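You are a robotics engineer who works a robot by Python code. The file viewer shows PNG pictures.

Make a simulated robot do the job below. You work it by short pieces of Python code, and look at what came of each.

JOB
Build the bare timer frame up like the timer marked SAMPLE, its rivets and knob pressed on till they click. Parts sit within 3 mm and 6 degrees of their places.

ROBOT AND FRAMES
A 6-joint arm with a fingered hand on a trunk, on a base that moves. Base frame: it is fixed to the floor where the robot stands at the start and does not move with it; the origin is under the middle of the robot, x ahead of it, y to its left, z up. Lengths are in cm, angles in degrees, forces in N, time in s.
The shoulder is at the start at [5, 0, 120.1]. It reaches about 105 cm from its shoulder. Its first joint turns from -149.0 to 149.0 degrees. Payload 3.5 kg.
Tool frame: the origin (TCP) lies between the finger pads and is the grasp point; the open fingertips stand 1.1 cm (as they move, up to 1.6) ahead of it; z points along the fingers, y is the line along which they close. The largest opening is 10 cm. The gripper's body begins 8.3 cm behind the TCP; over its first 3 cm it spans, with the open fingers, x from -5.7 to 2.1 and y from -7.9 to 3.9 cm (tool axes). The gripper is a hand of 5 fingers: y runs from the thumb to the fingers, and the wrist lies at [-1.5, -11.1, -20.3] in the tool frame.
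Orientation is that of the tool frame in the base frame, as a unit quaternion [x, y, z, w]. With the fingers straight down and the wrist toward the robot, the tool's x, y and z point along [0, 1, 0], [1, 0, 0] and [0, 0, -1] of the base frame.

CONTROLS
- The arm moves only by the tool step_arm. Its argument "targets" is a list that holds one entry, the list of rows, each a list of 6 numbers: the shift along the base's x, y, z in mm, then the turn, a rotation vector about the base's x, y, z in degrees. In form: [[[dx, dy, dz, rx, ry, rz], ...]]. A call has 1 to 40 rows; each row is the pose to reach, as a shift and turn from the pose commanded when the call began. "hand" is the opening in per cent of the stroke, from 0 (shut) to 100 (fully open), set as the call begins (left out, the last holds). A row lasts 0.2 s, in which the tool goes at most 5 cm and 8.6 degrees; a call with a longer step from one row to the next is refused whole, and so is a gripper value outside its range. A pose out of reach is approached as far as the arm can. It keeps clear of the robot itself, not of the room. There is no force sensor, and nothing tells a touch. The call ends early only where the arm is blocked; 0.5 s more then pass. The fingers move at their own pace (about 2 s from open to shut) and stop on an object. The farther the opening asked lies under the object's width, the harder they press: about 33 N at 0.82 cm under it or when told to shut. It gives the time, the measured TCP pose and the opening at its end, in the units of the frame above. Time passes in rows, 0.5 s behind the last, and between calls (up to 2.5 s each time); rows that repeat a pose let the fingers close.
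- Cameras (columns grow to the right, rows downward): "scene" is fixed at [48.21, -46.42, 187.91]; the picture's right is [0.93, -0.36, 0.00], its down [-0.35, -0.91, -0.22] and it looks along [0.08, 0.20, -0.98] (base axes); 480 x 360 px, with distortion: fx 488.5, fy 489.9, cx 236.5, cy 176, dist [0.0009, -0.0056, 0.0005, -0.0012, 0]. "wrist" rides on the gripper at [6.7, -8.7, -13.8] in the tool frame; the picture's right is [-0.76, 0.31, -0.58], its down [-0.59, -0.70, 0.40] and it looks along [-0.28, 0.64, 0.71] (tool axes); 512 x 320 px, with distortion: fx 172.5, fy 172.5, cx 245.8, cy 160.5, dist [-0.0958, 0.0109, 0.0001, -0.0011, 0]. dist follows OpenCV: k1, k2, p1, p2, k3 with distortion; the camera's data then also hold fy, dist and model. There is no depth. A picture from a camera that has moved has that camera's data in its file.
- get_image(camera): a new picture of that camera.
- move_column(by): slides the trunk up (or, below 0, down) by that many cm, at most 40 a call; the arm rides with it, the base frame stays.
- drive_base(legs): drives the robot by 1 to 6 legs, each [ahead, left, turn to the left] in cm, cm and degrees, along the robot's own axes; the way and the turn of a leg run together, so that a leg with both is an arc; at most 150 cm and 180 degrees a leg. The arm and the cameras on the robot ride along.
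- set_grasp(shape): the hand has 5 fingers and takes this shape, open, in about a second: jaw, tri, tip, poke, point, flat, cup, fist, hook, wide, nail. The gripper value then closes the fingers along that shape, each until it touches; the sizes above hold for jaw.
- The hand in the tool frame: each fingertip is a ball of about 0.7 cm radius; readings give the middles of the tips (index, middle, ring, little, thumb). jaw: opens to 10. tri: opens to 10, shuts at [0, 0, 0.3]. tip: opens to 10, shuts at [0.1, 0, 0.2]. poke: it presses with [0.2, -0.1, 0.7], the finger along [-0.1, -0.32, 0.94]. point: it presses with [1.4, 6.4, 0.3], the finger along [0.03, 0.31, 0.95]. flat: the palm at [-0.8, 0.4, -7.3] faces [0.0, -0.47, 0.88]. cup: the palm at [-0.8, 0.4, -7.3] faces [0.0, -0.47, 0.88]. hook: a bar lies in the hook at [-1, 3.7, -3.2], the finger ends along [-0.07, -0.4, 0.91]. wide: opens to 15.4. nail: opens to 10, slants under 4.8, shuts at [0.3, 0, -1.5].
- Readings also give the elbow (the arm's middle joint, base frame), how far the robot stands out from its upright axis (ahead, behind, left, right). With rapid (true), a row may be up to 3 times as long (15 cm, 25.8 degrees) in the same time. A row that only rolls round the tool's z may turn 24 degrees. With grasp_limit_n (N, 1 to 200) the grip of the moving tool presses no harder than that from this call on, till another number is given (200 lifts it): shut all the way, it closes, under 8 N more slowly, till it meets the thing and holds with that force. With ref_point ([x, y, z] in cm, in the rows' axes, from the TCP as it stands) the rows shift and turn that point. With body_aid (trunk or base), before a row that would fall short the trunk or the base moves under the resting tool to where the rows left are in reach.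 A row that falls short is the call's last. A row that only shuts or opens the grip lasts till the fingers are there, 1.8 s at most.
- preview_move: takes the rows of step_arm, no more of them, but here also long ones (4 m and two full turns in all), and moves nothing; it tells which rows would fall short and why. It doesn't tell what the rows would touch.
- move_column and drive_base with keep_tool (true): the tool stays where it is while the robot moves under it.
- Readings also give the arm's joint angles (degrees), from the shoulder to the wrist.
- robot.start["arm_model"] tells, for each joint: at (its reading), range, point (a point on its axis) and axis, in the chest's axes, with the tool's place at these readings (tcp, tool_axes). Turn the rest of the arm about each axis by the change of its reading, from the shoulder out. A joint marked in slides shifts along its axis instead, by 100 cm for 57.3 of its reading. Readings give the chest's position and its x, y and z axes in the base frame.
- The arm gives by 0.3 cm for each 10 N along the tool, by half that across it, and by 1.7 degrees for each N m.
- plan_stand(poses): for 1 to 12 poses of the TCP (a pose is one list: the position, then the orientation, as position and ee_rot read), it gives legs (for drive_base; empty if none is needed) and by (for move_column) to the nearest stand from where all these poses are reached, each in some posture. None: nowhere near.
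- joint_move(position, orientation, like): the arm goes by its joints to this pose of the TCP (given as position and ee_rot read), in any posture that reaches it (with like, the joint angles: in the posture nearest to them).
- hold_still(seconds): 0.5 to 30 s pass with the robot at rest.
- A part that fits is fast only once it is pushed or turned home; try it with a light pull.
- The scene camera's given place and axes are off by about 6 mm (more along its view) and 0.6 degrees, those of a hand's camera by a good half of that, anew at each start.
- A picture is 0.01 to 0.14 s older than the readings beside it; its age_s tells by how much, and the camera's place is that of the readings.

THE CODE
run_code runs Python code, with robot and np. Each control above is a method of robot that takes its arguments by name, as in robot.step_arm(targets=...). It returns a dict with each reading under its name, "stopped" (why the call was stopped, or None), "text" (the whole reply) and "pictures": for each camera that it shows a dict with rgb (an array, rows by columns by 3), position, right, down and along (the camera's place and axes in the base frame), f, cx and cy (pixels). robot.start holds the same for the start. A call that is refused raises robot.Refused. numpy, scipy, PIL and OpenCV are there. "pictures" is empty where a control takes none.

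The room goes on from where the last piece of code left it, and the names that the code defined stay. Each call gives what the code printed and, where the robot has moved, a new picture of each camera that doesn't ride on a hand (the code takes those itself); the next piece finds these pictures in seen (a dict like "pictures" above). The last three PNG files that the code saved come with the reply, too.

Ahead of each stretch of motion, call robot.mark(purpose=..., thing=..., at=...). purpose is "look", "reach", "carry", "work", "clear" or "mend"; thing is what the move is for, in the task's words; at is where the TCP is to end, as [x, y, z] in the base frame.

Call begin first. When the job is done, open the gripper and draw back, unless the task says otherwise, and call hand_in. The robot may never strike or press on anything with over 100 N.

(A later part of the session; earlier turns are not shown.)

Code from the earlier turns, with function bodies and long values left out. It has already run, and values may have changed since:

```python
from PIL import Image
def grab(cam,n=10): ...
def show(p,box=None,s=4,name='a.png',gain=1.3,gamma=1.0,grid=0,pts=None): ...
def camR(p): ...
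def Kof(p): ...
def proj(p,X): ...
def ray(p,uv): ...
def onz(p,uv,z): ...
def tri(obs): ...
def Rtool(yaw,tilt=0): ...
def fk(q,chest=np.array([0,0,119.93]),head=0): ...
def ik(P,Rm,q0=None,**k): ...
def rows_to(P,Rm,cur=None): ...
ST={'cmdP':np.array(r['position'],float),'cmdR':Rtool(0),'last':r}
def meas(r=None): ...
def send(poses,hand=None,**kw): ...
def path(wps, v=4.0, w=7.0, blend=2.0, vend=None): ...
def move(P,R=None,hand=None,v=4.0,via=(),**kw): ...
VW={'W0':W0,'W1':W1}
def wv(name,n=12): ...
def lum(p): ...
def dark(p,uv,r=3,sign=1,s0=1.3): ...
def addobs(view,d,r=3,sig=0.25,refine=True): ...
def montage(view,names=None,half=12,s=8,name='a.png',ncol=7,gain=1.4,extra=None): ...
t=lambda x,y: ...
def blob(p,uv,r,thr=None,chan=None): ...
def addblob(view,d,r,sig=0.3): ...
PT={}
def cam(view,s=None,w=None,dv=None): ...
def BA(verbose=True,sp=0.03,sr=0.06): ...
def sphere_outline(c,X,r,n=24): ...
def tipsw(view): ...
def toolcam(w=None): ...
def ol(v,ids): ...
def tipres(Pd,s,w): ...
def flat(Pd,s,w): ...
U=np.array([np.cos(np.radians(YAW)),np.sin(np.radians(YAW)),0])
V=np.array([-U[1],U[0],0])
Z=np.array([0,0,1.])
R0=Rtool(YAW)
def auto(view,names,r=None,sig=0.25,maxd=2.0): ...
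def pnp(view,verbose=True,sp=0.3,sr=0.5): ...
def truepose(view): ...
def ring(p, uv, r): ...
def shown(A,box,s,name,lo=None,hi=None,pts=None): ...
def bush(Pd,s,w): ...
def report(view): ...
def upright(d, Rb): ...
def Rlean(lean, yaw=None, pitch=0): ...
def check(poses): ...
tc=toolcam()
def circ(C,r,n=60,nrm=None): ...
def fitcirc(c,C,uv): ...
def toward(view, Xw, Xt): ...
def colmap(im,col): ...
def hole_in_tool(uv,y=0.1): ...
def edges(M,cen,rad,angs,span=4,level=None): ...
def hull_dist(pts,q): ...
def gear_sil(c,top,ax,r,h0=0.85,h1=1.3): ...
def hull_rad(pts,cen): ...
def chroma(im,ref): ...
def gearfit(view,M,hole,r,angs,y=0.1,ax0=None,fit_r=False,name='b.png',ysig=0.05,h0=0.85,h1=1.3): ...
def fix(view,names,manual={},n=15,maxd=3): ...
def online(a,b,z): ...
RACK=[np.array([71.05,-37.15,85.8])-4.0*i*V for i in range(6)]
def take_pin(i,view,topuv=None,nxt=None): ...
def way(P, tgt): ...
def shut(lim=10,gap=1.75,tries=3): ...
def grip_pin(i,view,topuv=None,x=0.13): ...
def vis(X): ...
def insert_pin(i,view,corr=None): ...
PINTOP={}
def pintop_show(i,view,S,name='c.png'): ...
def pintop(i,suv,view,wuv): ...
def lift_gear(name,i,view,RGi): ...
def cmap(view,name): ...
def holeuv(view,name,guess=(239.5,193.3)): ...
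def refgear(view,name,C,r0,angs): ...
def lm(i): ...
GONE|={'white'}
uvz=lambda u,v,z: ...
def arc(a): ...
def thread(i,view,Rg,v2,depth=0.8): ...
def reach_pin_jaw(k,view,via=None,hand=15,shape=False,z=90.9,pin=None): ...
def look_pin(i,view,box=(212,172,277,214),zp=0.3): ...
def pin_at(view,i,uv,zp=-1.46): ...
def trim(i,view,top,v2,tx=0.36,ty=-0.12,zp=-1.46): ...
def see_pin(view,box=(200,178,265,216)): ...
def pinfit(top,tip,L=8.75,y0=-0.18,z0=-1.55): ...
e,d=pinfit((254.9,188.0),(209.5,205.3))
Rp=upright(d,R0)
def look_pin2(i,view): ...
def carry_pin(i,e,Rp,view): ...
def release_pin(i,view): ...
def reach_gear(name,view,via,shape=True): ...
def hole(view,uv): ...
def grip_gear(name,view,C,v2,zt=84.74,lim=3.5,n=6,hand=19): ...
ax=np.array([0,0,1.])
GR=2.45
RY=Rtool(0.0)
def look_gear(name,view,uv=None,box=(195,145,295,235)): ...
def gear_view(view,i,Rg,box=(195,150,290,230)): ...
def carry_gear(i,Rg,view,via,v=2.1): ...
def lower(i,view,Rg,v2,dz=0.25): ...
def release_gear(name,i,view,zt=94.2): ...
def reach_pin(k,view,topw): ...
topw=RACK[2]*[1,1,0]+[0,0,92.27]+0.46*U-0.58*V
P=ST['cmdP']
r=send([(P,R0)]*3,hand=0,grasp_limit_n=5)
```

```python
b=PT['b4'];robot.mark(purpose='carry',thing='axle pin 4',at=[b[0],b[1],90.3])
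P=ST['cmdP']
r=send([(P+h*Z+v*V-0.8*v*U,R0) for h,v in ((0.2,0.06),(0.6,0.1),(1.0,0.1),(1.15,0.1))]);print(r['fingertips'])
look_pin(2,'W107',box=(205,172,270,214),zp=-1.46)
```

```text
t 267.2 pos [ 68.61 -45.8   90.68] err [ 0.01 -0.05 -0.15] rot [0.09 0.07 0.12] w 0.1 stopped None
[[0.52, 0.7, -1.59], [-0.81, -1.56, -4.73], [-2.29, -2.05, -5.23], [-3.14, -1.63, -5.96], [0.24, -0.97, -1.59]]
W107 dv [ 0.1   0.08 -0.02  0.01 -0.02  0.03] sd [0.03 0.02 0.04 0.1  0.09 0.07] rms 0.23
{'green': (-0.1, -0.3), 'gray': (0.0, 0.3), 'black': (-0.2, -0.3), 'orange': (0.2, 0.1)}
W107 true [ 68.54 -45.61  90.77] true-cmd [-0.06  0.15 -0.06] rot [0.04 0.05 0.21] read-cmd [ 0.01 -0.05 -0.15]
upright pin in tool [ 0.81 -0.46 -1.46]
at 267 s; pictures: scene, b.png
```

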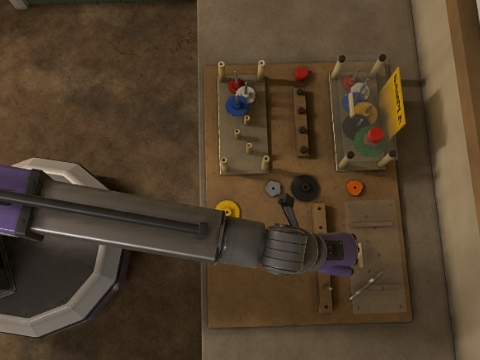

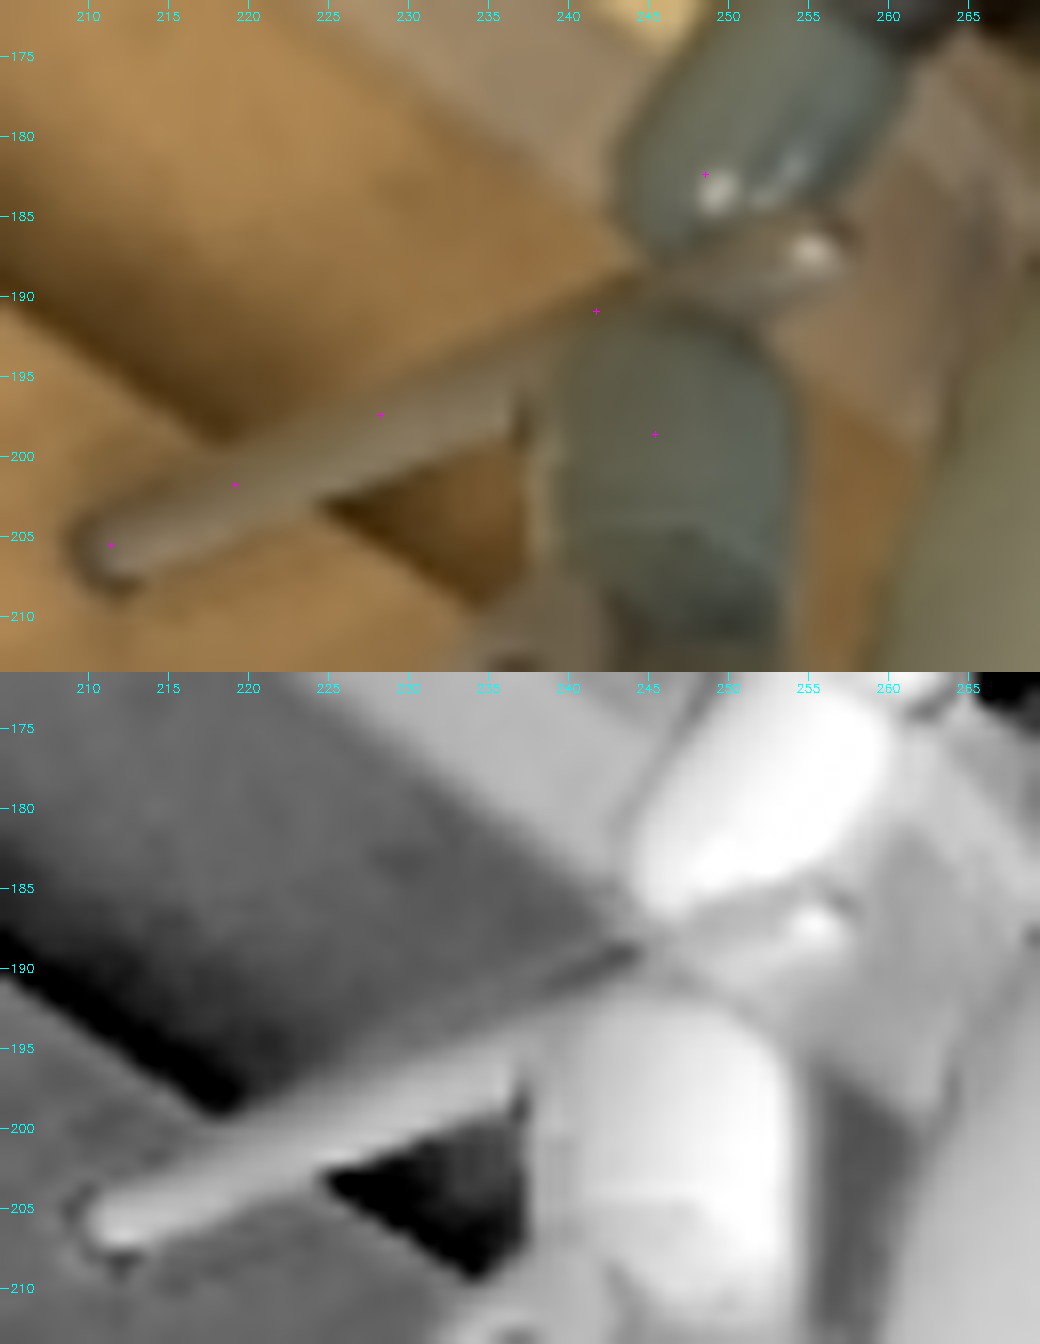

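```python
def carry_pin(i,k,view0,toppx,view):
    global e,d,Rp
    Pt,Rt=truepose(view0);T=hole_in_tool(toppx,-0.15);h=Rt.T@(RACK[k]-Pt);d=(h-T)/np.linalg.norm(h-T);e=T+8.75*d;Rp=upright(d,R0);print(T,e)
    b=PT['b%d'%(i+1)];P=ST['cmdP'].copy();dw=-R0@d
    tgt=b+0.8*Z-Rp@e-np.array([-0.14,0.17,0.0]);z=max(tgt[2]+1.4,96.0)
    P2=P+2.6*dw
    first=[(P+s*dw,R0) for s in (0.4,1.1,1.9)]
    wps=[(P2,R0),(np.r_[(P2+4*V+0.5*U)[:2],z-0.8],R0),(np.r_[(np.array([63.59,-24.53,0])+3.6*U)[:2],z],Rp),(np.r_[(tgt+2.0*U-2.5*V)[:2],z],Rp),(tgt+1.1*Z,Rp),(tgt,Rp)]
    keep=ST['cmdP'];ST['cmdP']=first[-1][0];rest=path(wps,2.8);ST['cmdP']=keep
    send(first+rest);print(ST['last']['fingertips'])
    look_pin2(i,view)
carry_pin(3,2,'W107',(254.8,187.2),'W108')
```

```text
[ 0.34 -0.15 -2.71] [ 0.87 -0.49  6.02]
t 271.7 pos [ 64.06 -14.13  94.09] err [-0.01  0.09 -0.21] rot [ 0.19 -0.12  0.29] w 0.09 stopped None
[[0.52, 0.7, -1.59], [-0.81, -1.56, -4.73], [-2.31, -1.91, -5.25], [-3.14, -1.63, -5.96], [0.24, -0.97, -1.59]]
W108 dv [ 0.    0.05 -0.    0.04 -0.01 -0.08] sd [0.02 0.02 0.03 0.08 0.08 0.06] rms 0.23
{'pFL': (-0.2, -0.4), 'pFR': (0.4, 0.5), 'b5': (0.2, -0.0), 'pNL': (-0.1, 0.3), 'yellow': (-0.1, 0.0), 'sFL': (-0.2, -0.2), 'sFR': (-0.3, -0.2), 'green': (-0.1, -0.2), 'r1': (0.1, 0.0)}
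W108 true [ 63.97 -13.97  94.28] true-cmd [-0.09  0.25 -0.02] rot [ 0.2  -0.06  0.25] read-cmd [-0.01  0.09 -0.21]
tip-bush [0.05 0.1  0.78]
at 272 s; pictures: scene, b.png, c.png
```

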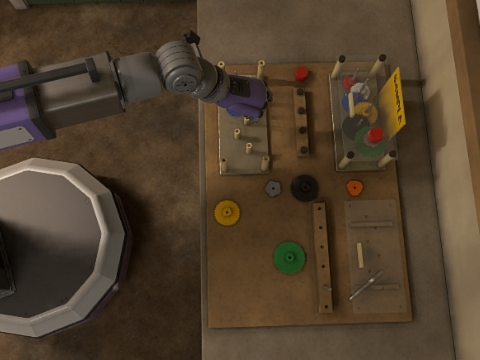

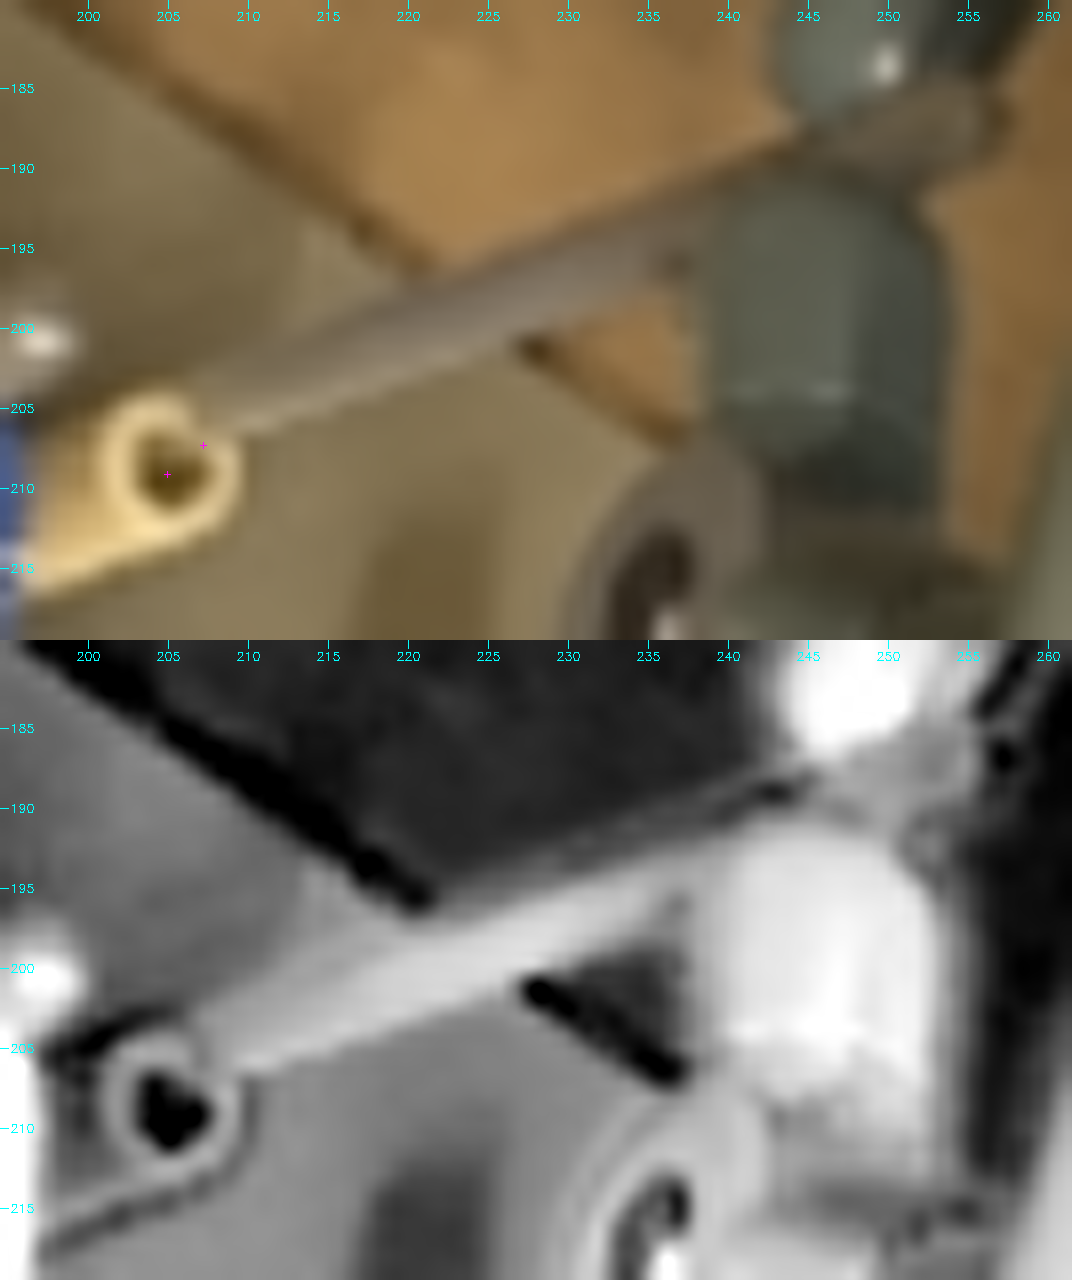

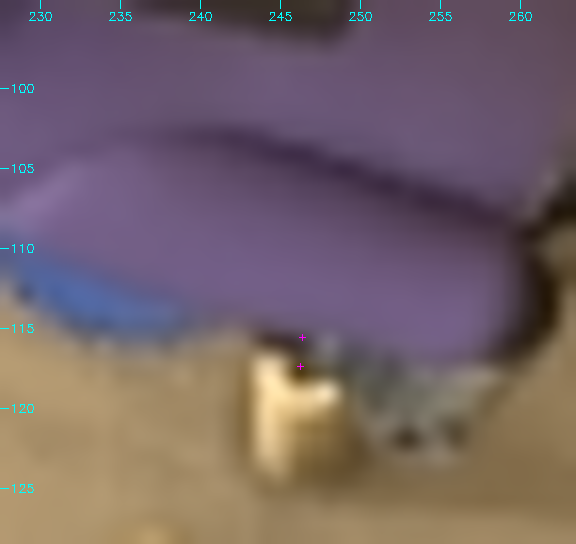

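```python
e,d=pinfit((254.8,187.3),(208.2,205.0),y0=-0.16)
def insert_pin(i,view):
    global Rp
    b=PT['b%d'%(i+1)];P,R=truepose(view);off=P+R@e-b;print('off',off)
    Rn=upright(d,ST['cmdR']);P0=ST['cmdP']+ST['cmdR']@e-Rn@e-off*[1,1,0];Rp=Rn
    D=(P+R@e)[2]-84.25;h0=off[2]
    hs=[h0*0.1,h0*0.4,h0*0.8,h0+0.15,h0+0.5]+list(np.linspace(h0+0.5,D,max(2,int(np.ceil((D-h0-0.5)/0.8))+1))[1:])
    r=send([(P0-h*Z,Rp) for h in hs]);print(r['fingertips'])
    p=wv(view+'i',12)
    show(p,(200,170,275,225),13,'b.png',1.5,0.9,5,pts=proj(cam(view+'i'),[b,b*[1,1,0]+[0,0,92.96]]))
insert_pin(3,'W108')
```

```text
pin x0,slide 0.41 1.16 tilt [ 3.72 -0.04] tip [ 0.9  -0.17  6.02]
off [0.37 0.02 0.79]
t 274.0 pos [ 63.97 -14.25  90.4 ] err [0.05 0.05 0.06] rot [-0.01 -0.18  0.22] w 0.1 stopped None
[[0.52, 0.7, -1.59], [-0.81, -1.56, -4.73], [-2.31, -1.91, -5.25], [-3.14, -1.63, -5.96], [0.24, -0.97, -1.59]]
at 274 s; pictures: scene, b.png
```

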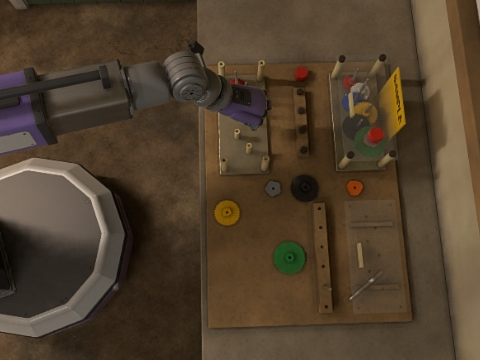

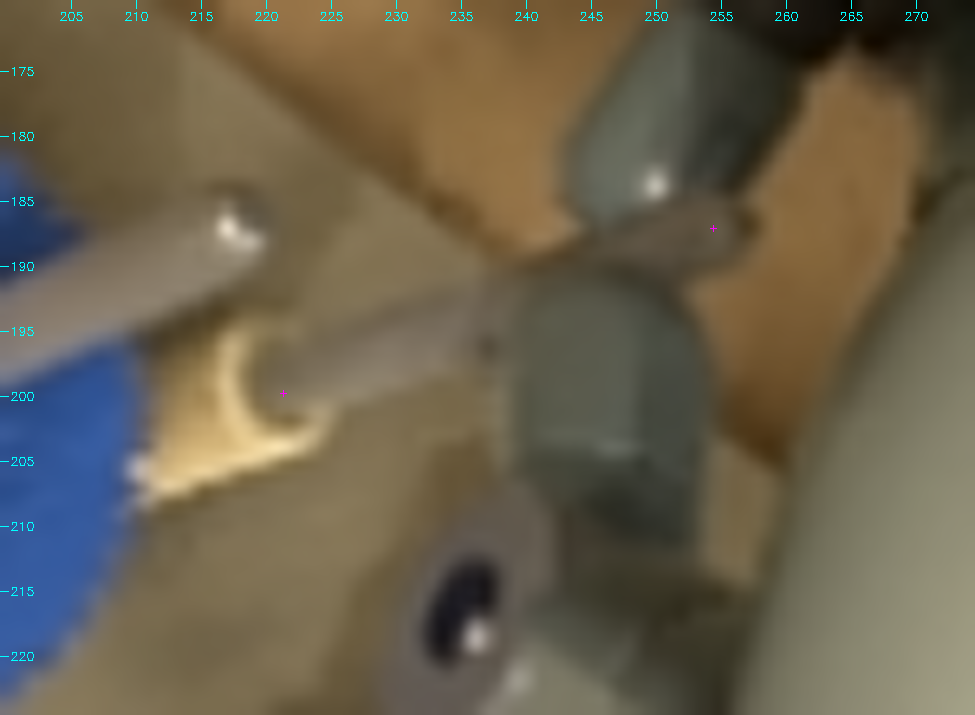

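```python
def release_pin(i,view):
    robot.mark(purpose='clear',thing='axle pin %d'%(i+1),at=list(ST['cmdP']+4.0*Z))
    P=ST['cmdP'];R=ST['cmdR']
    r=send([(P,R),(P,R),(P+0.3*Z,R),(P+1.5*Z,R),(P+3.0*Z,R),(P+4.0*Z,R)],hand=24,grasp_limit_n=200);print(r['fingertips'])
    GONE.add('b%d'%(i+1));fix(view,lm(i),n=20)
release_pin(3,'W109')
def reach_gear(name,view,Rg,via):
    g=np.array([PT[name][0],PT[name][1],84.4])-Rg@np.array([0.35,-0.14,0])-np.array([-0.08,0.12,0])
    robot.mark(purpose='reach',thing=name+' gear',at=list(g-1.35*Z))
    move(g,Rg,via=via+[(g+3.5*Z+0.6*V,Rg)],hand=24,v=3.3,grasp_limit_n=200);print(ST['last']['fingertips'])
    return look_gear(name,view,box=(190,140,300,240))
C=reach_gear('yellow','W110',RY,[(np.array([59.0,-22.5,94.3]),RY),(np.array([55.0,-28.0,93.0]),RY)])
S=grab('scene',20);pintop_show(3,'W109',S)
```

```text
t 276.8 pos [ 63.85 -14.12  94.51] err [-0.07  0.18  0.17] rot [-0.   -0.17  0.38] w 2.47 stopped None
[[0.31, 2.02, -1.41], [-0.74, -1.16, -3.22], [-2.35, -1.64, -4.07], [-3.24, -1.53, -4.84], [0.2, -1.97, -1.53]]
W109 dv [-0.05  0.04 -0.05  0.02 -0.04 -0.12] sd [0.02 0.02 0.03 0.08 0.08 0.06] rms 0.29
{'pFL': (-0.2, -0.2), 'pFR': (0.4, 0.7), 'b5': (-0.6, -0.3), 'pNL': (0.2, 0.2), 'yellow': (-0.1, -0.0), 'sFL': (0.1, -0.2), 'sFR': (0.3, -0.2), 'green': (0.0, -0.0), 'r1': (0.2, -0.2)}
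W109 true [ 63.78 -13.97  94.31] true-cmd [-0.15  0.33 -0.03] rot [-0.08  0.04  0.3 ] read-cmd [-0.07  0.18  0.17]
t 279.9 pos [ 52.63 -31.05  84.22] err [-0.18  0.15 -0.18] rot [ 0.32 -0.16  0.  ] w 2.47 stopped None
[[0.31, 2.02, -1.41], [-0.74, -1.16, -3.22], [-2.35, -1.64, -4.07], [-3.24, -1.53, -4.84], [0.2, -1.97, -1.53]]
W110 dv [ 0.01 -0.12 -0.06 -0.05 -0.07  0.23] sd [0.05 0.03 0.03 0.09 0.08 0.11] rms 0.68
{'gray': (0.1, -0.0), 'black': (-0.4, -2.0), 'orange': (0.2, 0.6), 'pNL': (0.2, 0.4), 'pNR': (0.3, -1.0), 'r4': (-0.7, -1.0), 'r3': (0.5, -0.9), 'r2': (-0.4, 0.3), 'b5': (-0.3, 0.5), 'b6': (-0.1, 0.0)}
W110 true [ 52.77 -30.99  84.18] true-cmd [-0.05  0.21 -0.22] rot [-0.05 -0.28  0.29] read-cmd [-0.18  0.15 -0.18]
[242.44 195.37] [ 52.53 -30.85  84.73] [ 52.59 -30.73  84.73] in tool [ 0.14 -0.24 -0.56]
at 280 s; pictures: scene, b.png, c.png
```

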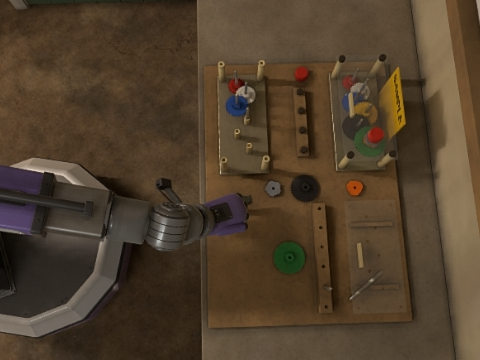

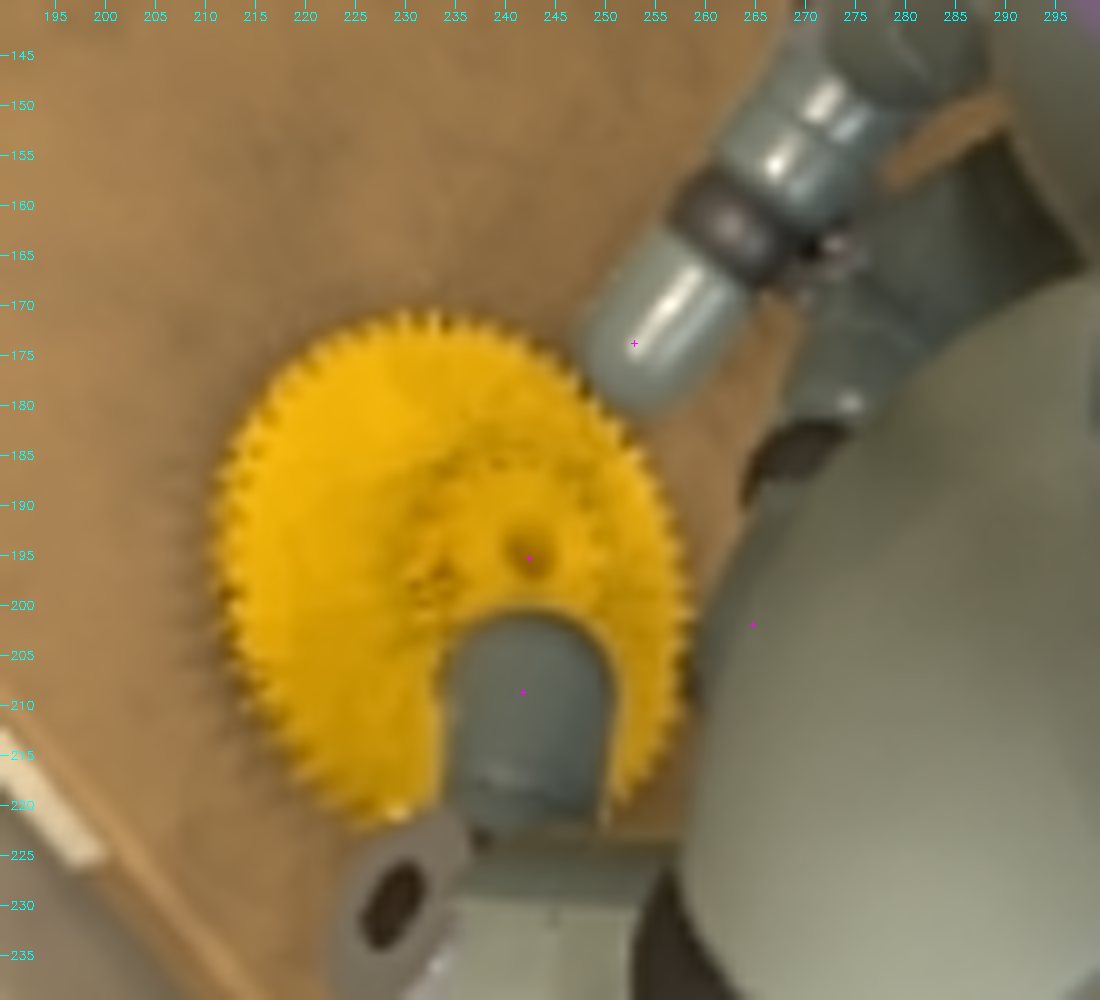

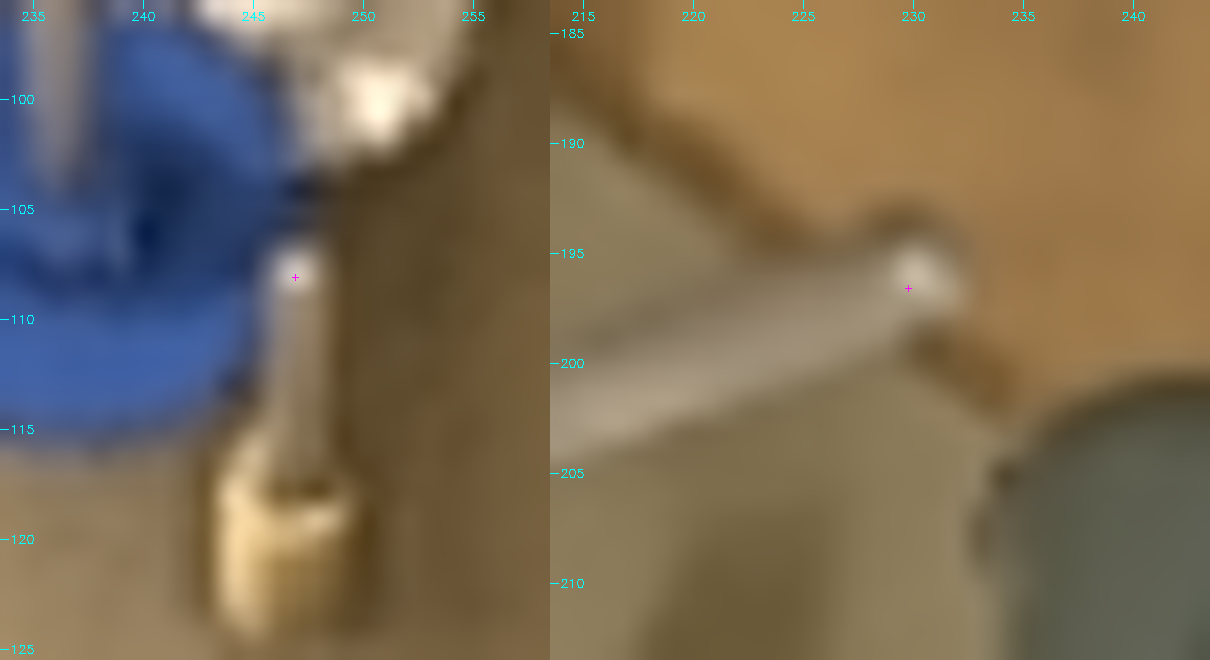

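```python
pintop(3,(246.9,108.0),'W109',(229.8,195.9))
C=onz(cam('W110'),[(242.4,194.9)],84.73)[0]
def grip_gear(name,view,C,Rg,v2,zt=82.9):
    g=toward(view,np.array([C[0],C[1],zt]),np.array([0.34,-0.14,0.0]));P=ST['cmdP'];print(g)
    r=send([(np.r_[g[:2],P[2]-0.2],Rg),(g+0.6*Z,Rg),(g+0.2*Z,Rg),(g,Rg)]);print(r['fingertips'])
    wv(v2+'a',12)
    r=send([(g,Rg)]*5,hand=0,grasp_limit_n=5);print(r['fingertips'])
    wv(v2,20);box=(207,155,287,225)
    a=show(VW[v2+'a'],box,9,'b.png',1.5,0.9,5);b_=show(VW[v2],box,9,'b.png',1.5,0.9,5,pts=[(247.2,189.1)])
    Image.fromarray(np.hstack([a,b_])).save('b.png')
grip_gear('yellow','W110',C,RY,'W111')
```

```text
tri [ 63.88 -13.47  92.98] [array([ 0.1, -0.1]), array([-0. ,  0.3])] scene [ 63.86 -13.48  92.96] wrist [ 63.93 -13.49  92.96]
lean u,v 0.03217505663873178 0.02629860788239814
[ 52.76 -31.37  83.12]
t 281.0 pos [ 52.66 -31.27  83.09] err [-0.1   0.1  -0.03] rot [ 0.24 -0.24  0.  ] w 2.47 stopped None
[[0.31, 2.02, -1.41], [-0.74, -1.16, -3.22], [-2.35, -1.64, -4.07], [-3.24, -1.53, -4.84], [0.2, -1.97, -1.53]]
t 283.0 pos [ 52.69 -31.28  83.07] err [-0.07  0.09 -0.05] rot [ 0.32 -0.16  0.  ] w 0.0 stopped None
[[0.5, 0.49, -1.65], [-0.74, -1.16, -3.22], [-2.37, -1.72, -4.11], [-3.36, -1.66, -4.93], [0.22, -0.84, -1.47]]
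at 283 s; pictures: scene, b.png
```

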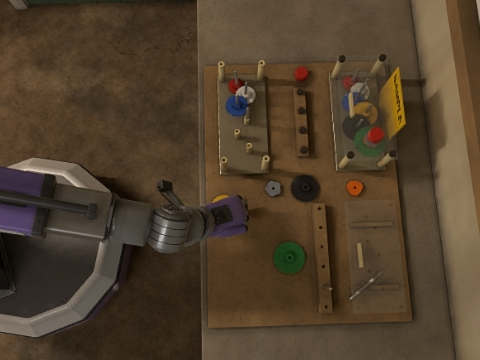

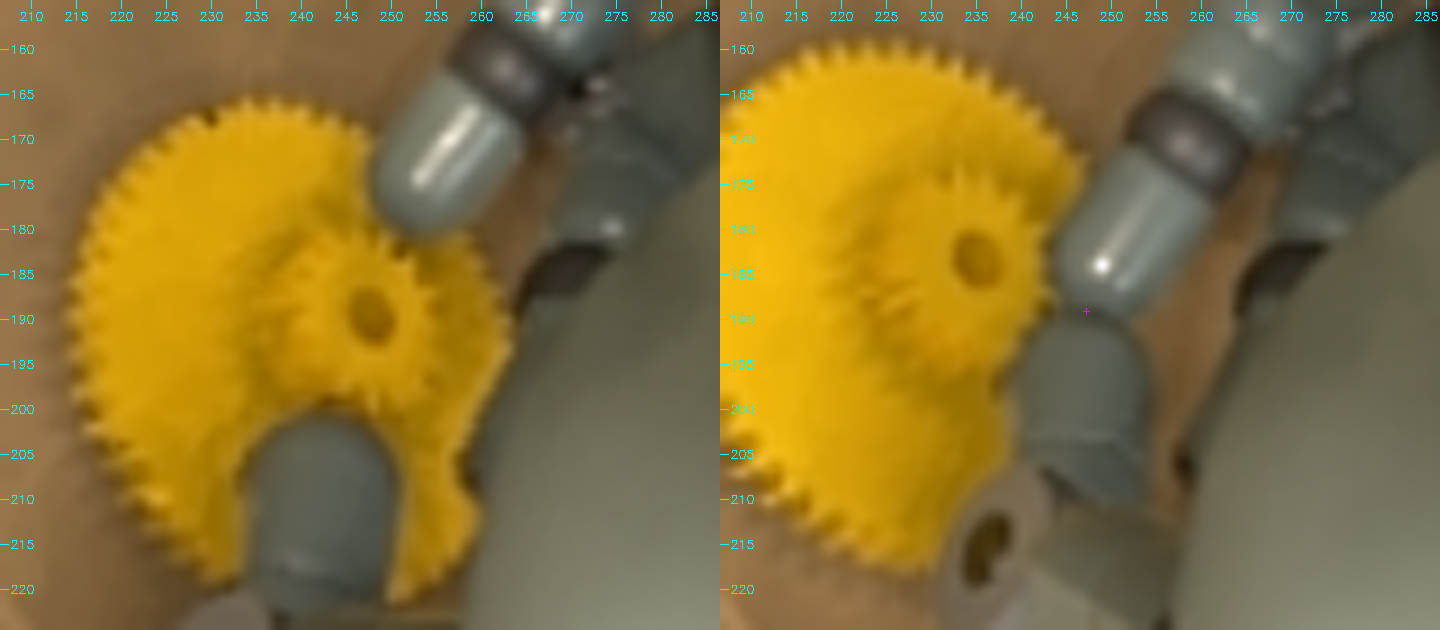

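```python
robot.mark(purpose='mend',thing='yellow gear',at=list(ST['cmdP']+[0,1.4,0]))
def gear_in_tool(view,uv,zt=None):
    d=ray(tc,uv)[0];z=(VW[view]['cmd'][0][2]-0.12-84.73) if zt is None else zt
    return tc['position']+d*(z-tc['position'][2])/d[2]
print('blue pre',gear_in_tool('W98',(248,190.95)),'yellow pre',gear_in_tool('W111a',(247.9,189.6)))
q=gear_in_tool('W111',(235.1,183.3));print(q)
P=ST['cmdP'].copy();g=P+RY@np.array([q[0]-0.24,q[1]+0.2,0])+0.45*Z
r=send([(P+0.2*Z,RY),(P+0.45*Z,RY),(P+0.45*Z,RY),(0.5*(g+P+0.45*Z),RY),(g,RY)],hand=22,grasp_limit_n=200);print(r['fingertips'])
def pinch_view(view,box=(207,155,287,225)):
    p=wv(view,20);show(p,box,13,'b.png',1.5,0.9,5,pts=proj(tc,[(0.25,-0.2,ST['cmdP'][2]-0.12-84.73)]))
pinch_view('W112')
```

```text
blue pre [ 0.35 -0.25 -1.76] yellow pre [ 0.4  -0.11 -1.73]
[ 1.8  -0.35 -1.73]
t 284.5 pos [ 52.43 -29.65  83.55] err [-0.18  0.16 -0.02] rot [ 0.16 -0.16  0.  ] w 2.22 stopped None
[[0.34, 1.78, -1.41], [-0.74, -1.16, -3.22], [-2.37, -1.72, -4.11], [-3.29, -1.61, -4.94], [0.25, -1.85, -1.48]]
at 284 s; pictures: scene, b.png
```

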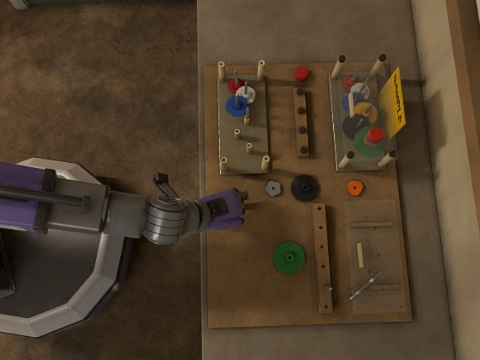

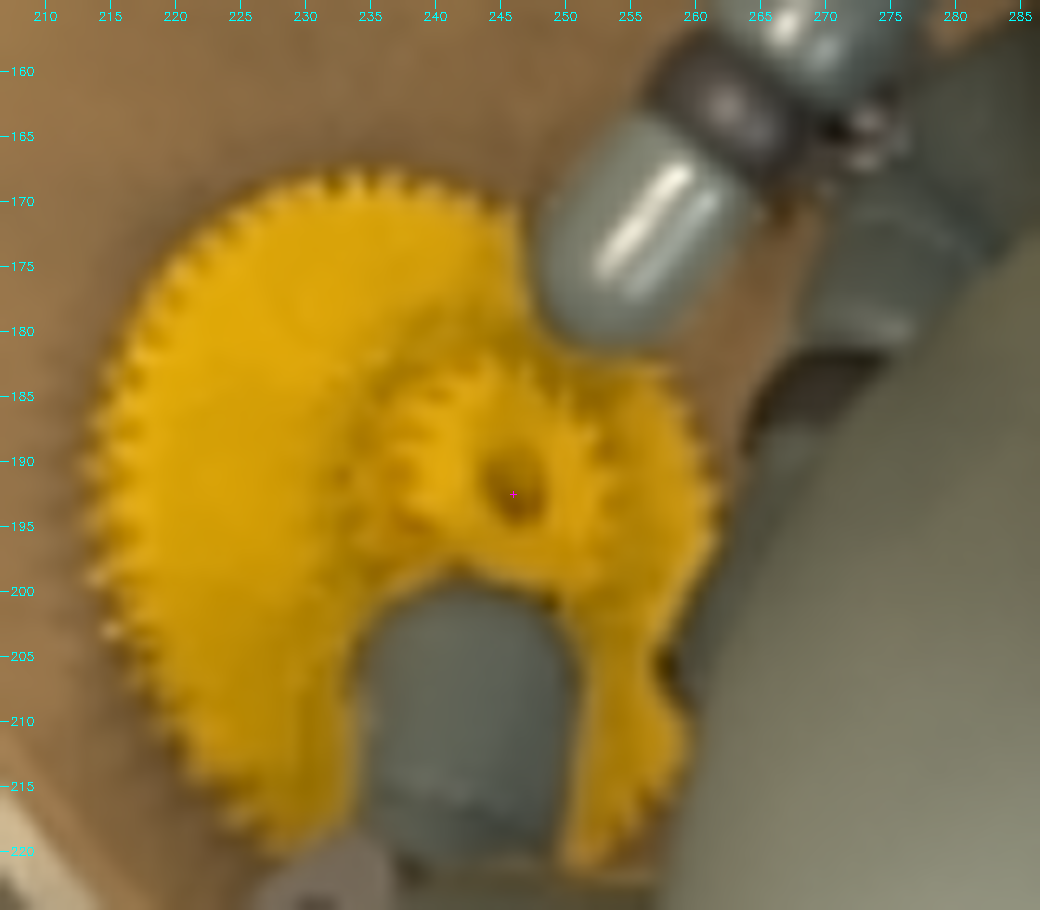

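```python
g=ST['cmdP']-0.57*Z+RY@np.array([0.0,0.04,0])
r=send([(g+0.2*Z,RY),(g,RY)]);print(r['fingertips'])
pinch_view('W113')
def hole2(view,uv,r=4.2):
    p=VW[view];return blob(p,uv,r,chan=p['rgb'][...,:2].sum(2))
q=hole2('W113',(249,190.5));print(q,gear_in_tool('W113',q))
```

```text
t 285.1 pos [ 52.62 -29.63  82.93] err [-0.03  0.18 -0.07] rot [ 0.24 -0.24  0.  ] w 2.22 stopped None
[[0.34, 1.78, -1.41], [-0.74, -1.16, -3.22], [-2.37, -1.72, -4.11], [-3.29, -1.61, -4.94], [0.25, -1.85, -1.48]]
[248.72 192.29] [ 0.28 -0.38 -1.85]
at 285 s; pictures: scene, b.png
```

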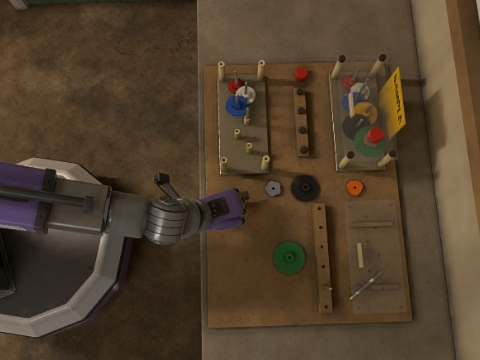

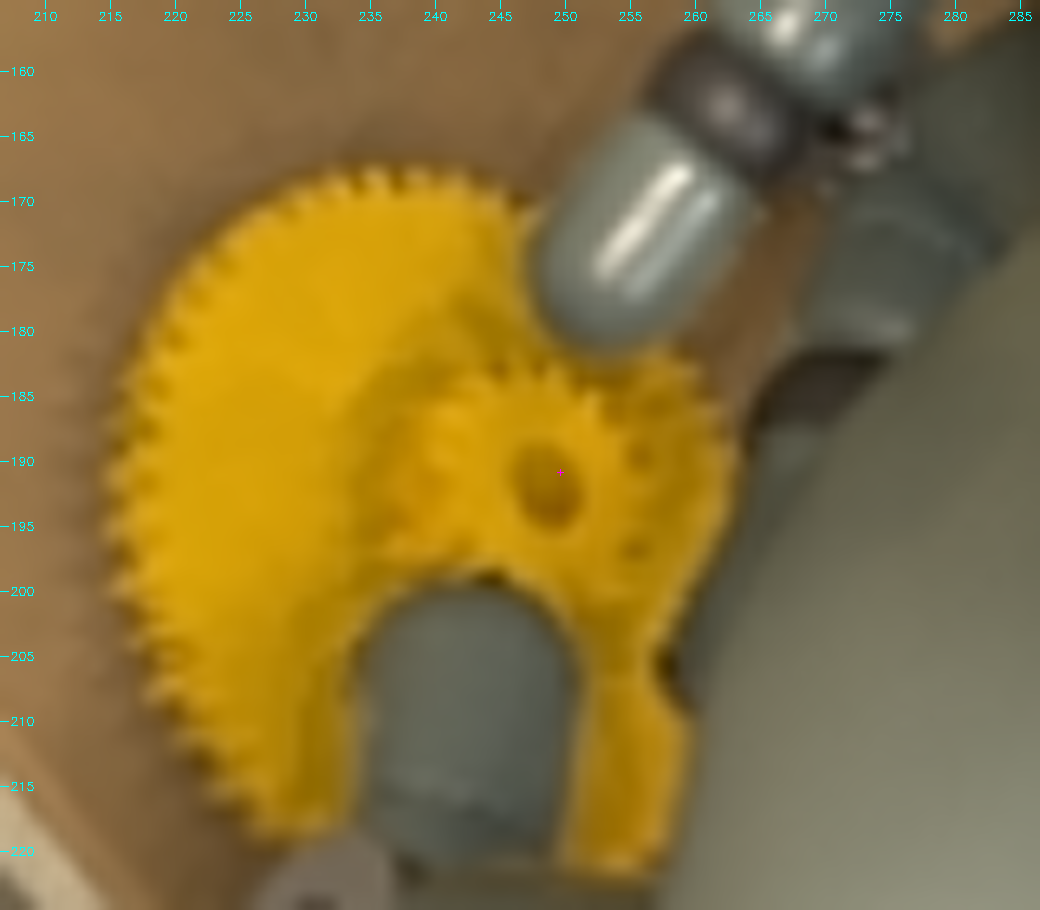

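```python
g=ST['cmdP']
r=send([(g,RY)]*5,hand=0,grasp_limit_n=5);print(r['fingertips'])
pinch_view('W114')
```

```text
t 286.9 pos [ 52.6  -29.66  83.02] err [-0.05  0.15  0.02] rot [ 0.32 -0.16  0.  ] w 1.21 stopped None
[[0.44, 1.3, -1.52], [-0.79, -1.48, -4.19], [-2.37, -1.92, -4.89], [-3.26, -1.73, -5.76], [0.33, -1.34, -1.42]]
at 287 s; pictures: scene, b.png
```

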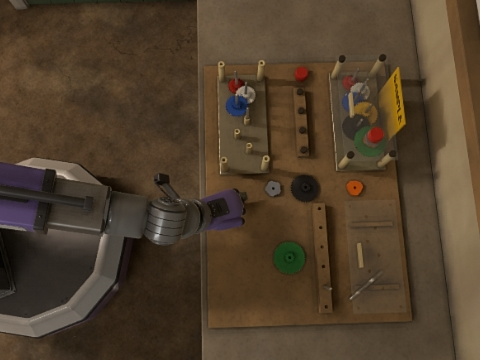

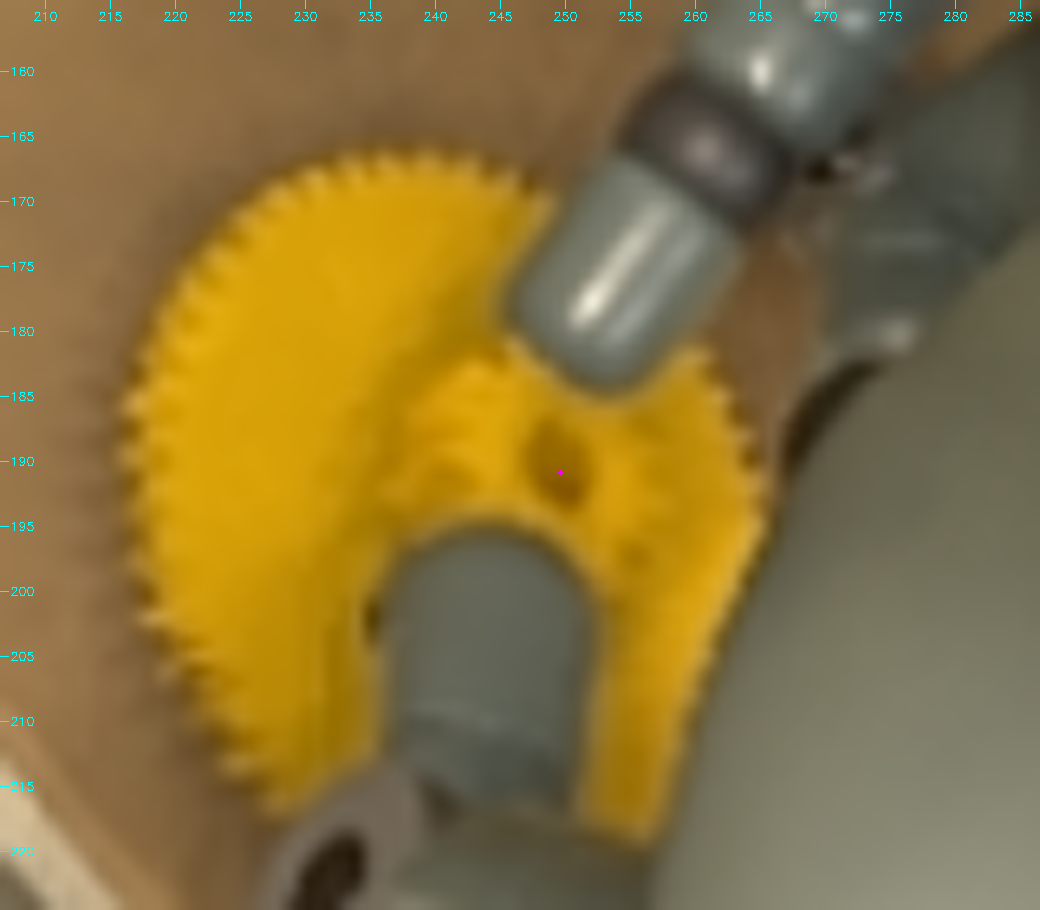

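```python
b=PT['b4'];robot.mark(purpose='carry',thing='yellow gear',at=[b[0],b[1],b[2]-0.2])
def test_lift(v0,v1,Rg,uv):
    P=ST['cmdP']
    r=send([(P+h*Z,Rg) for h in (0.15,0.6,1.3,1.9,2.2)]);print(r['fingertips'])
    wv(v1,20);box=(207,155,287,225)
    for v in(v0,v1): q=hole2(v,uv);print(q,hole_in_tool(q,-0.12))
    a=show(VW[v0],box,9,'b.png',1.5,0.9,5);b_=show(VW[v1],box,9,'b.png',1.5,0.9,5)
    Image.fromarray(np.hstack([a,b_])).save('b.png')
test_lift('W114','W115',RY,(249.4,190.3))
```

```text
t 288.2 pos [ 52.66 -29.65  85.22] err [0.01 0.16 0.02] rot [ 0.32 -0.16  0.  ] w 1.18 stopped None
[[0.44, 1.3, -1.52], [-0.8, -1.37, -4.09], [-2.37, -1.92, -4.89], [-3.26, -1.73, -5.76], [0.33, -1.34, -1.42]]
[249.38 190.47] [ 0.24 -0.12 -1.76]
[249.17 192.96] [-0.02 -0.12 -1.4 ]
at 288 s; pictures: scene, b.png
```

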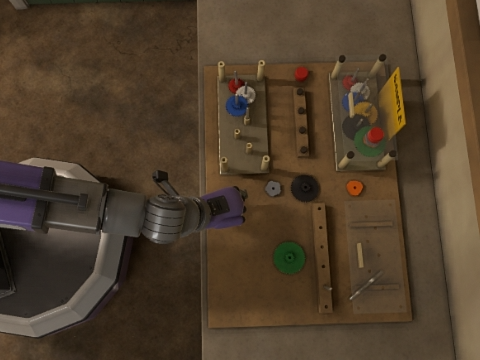

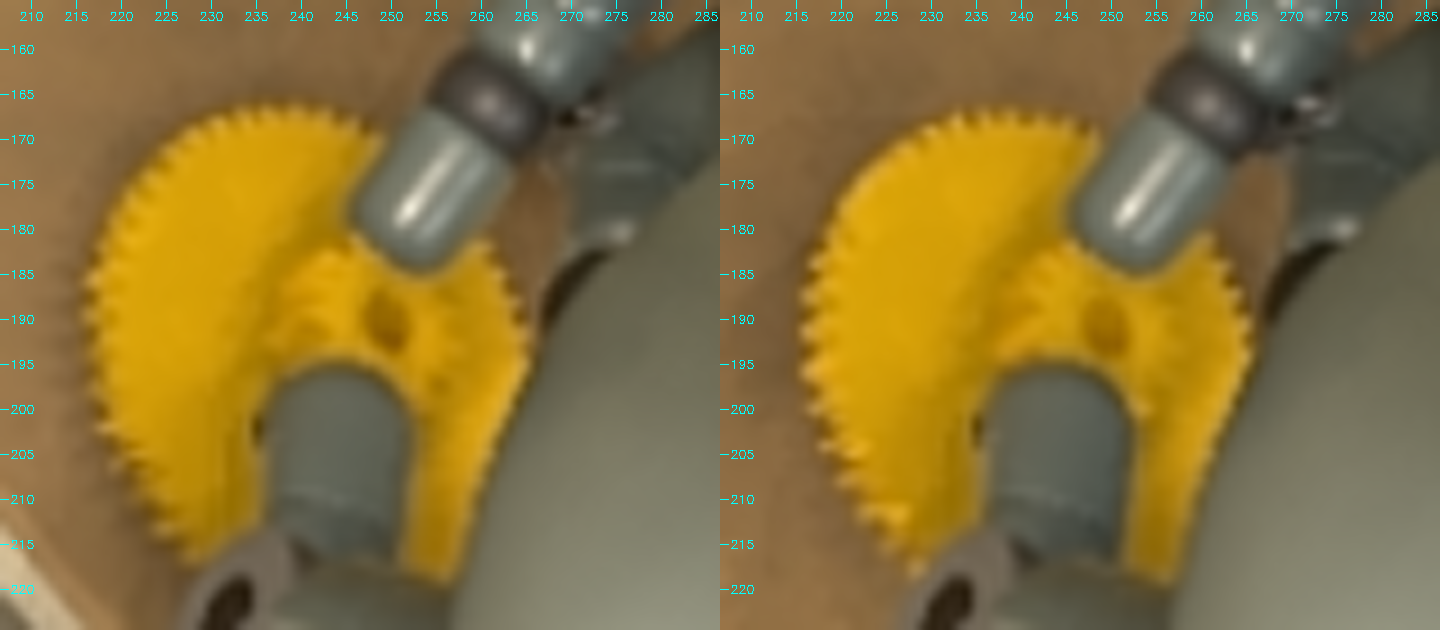

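```python
GONE.add('yellow');GR=2.75
top=hole_in_tool((249.2,190.8),-0.14);bot=top+1.35*ax;print(top,bot)
carry_gear(3,RY,'W116',[(np.array([54.2,-29.0,89.3]),RY),(np.array([57.2,-27.0,93.0]),RY),(np.array([59.8,-22,94.2]),RY)])
```

```text
[ 0.23 -0.14 -1.73] [ 0.23 -0.14 -0.38]
t 292.2 pos [ 63.89 -13.64  93.33] err [-0.22  0.19  0.01] rot [ 0.16 -0.16  0.  ] w 1.18 stopped None
[[0.44, 1.3, -1.52], [-0.8, -1.37, -4.09], [-2.37, -1.92, -4.89], [-3.26, -1.73, -5.76], [0.33, -1.34, -1.42]]
W116 dv [ 0.04 -0.   -0.14  0.08 -0.05 -0.09] sd [0.02 0.02 0.03 0.1  0.09 0.07] rms 0.22
{'pFL': (-0.0, -0.1), 'pFR': (0.2, 0.3), 'b5': (0.0, -0.2), 'pNR': (-0.3, 0.2), 'sFL': (0.3, -0.5), 'sFR': (0.1, -0.3), 'gray': (-0.2, -0.0), 'r1': (0.1, -0.1)}
W116 true [ 63.97 -13.58  93.23] true-cmd [-0.14  0.25 -0.09] rot [ 0.11 -0.26  0.  ] read-cmd [-0.22  0.19  0.01]
hole-pin [-0.06  0.13  0.56]
at 292 s; pictures: scene, b.png
```

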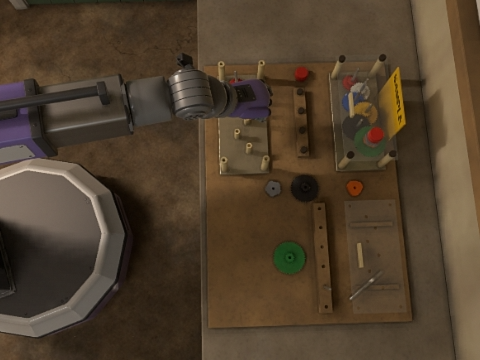

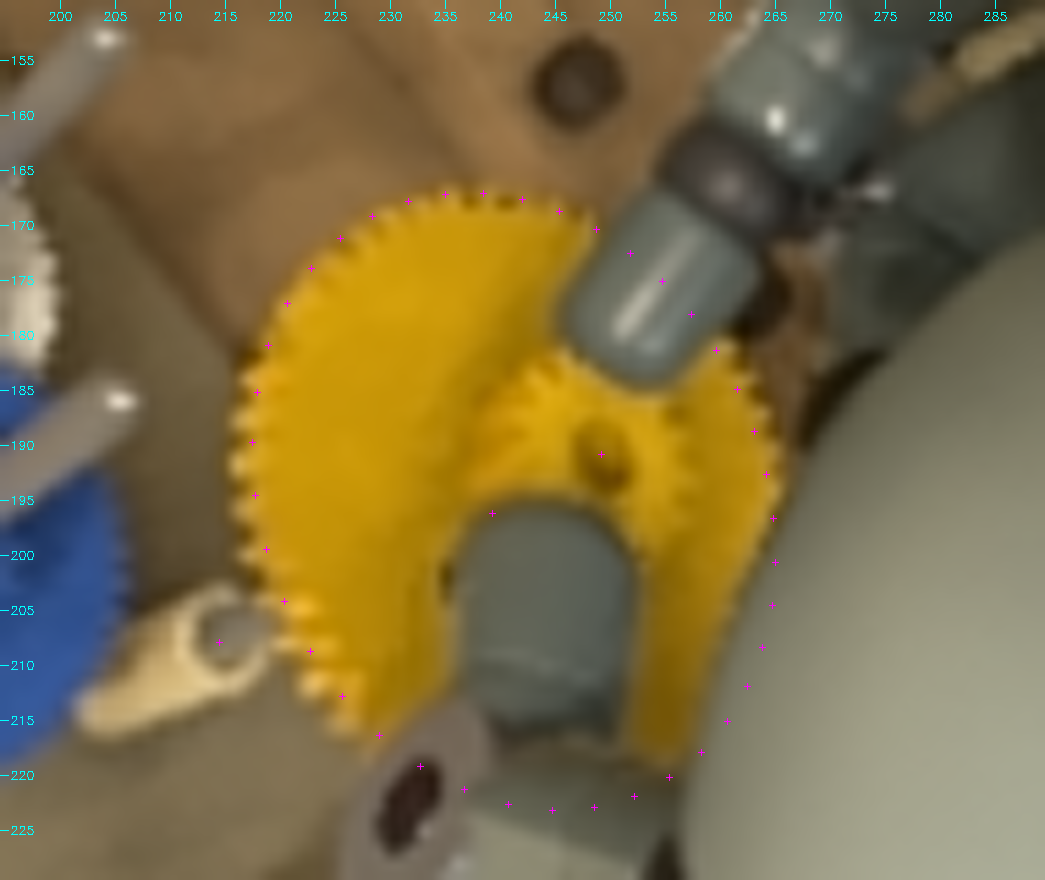

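```python
thread(3,'W116',RY,'W117',depth=1.0)
```

```text
off [-0.06  0.13  0.56]
t 293.5 pos [ 64.1  -13.78  91.71] err [-0.07  0.18 -0.05] rot [ 0.32 -0.16  0.  ] w 1.18 stopped None
[[0.44, 1.3, -1.52], [-0.8, -1.37, -4.09], [-2.37, -1.92, -4.89], [-3.26, -1.73, -5.76], [0.33, -1.34, -1.42]]
W117 dv [ 0.03 -0.01 -0.04  0.04 -0.01 -0.04] sd [0.02 0.02 0.03 0.07 0.08 0.06] rms 0.16
{'pFL': (-0.1, -0.1), 'pFR': (0.4, 0.3), 'b5': (0.0, -0.0), 'pNR': (-0.2, -0.1), 'sFL': (0.1, -0.2), 'sFR': (0.1, -0.2), 'gray': (-0.0, 0.2), 'green': (0.0, -0.1), 'r1': (-0.0, -0.2)}
W117 true [ 64.08 -13.77  91.7 ] true-cmd [-0.09  0.19 -0.06] rot [ 0.16 -0.25 -0.03] read-cmd [-0.07  0.18 -0.05]
hole-pin [ 0.05 -0.07 -0.97]
at 294 s; pictures: scene, b.png
```

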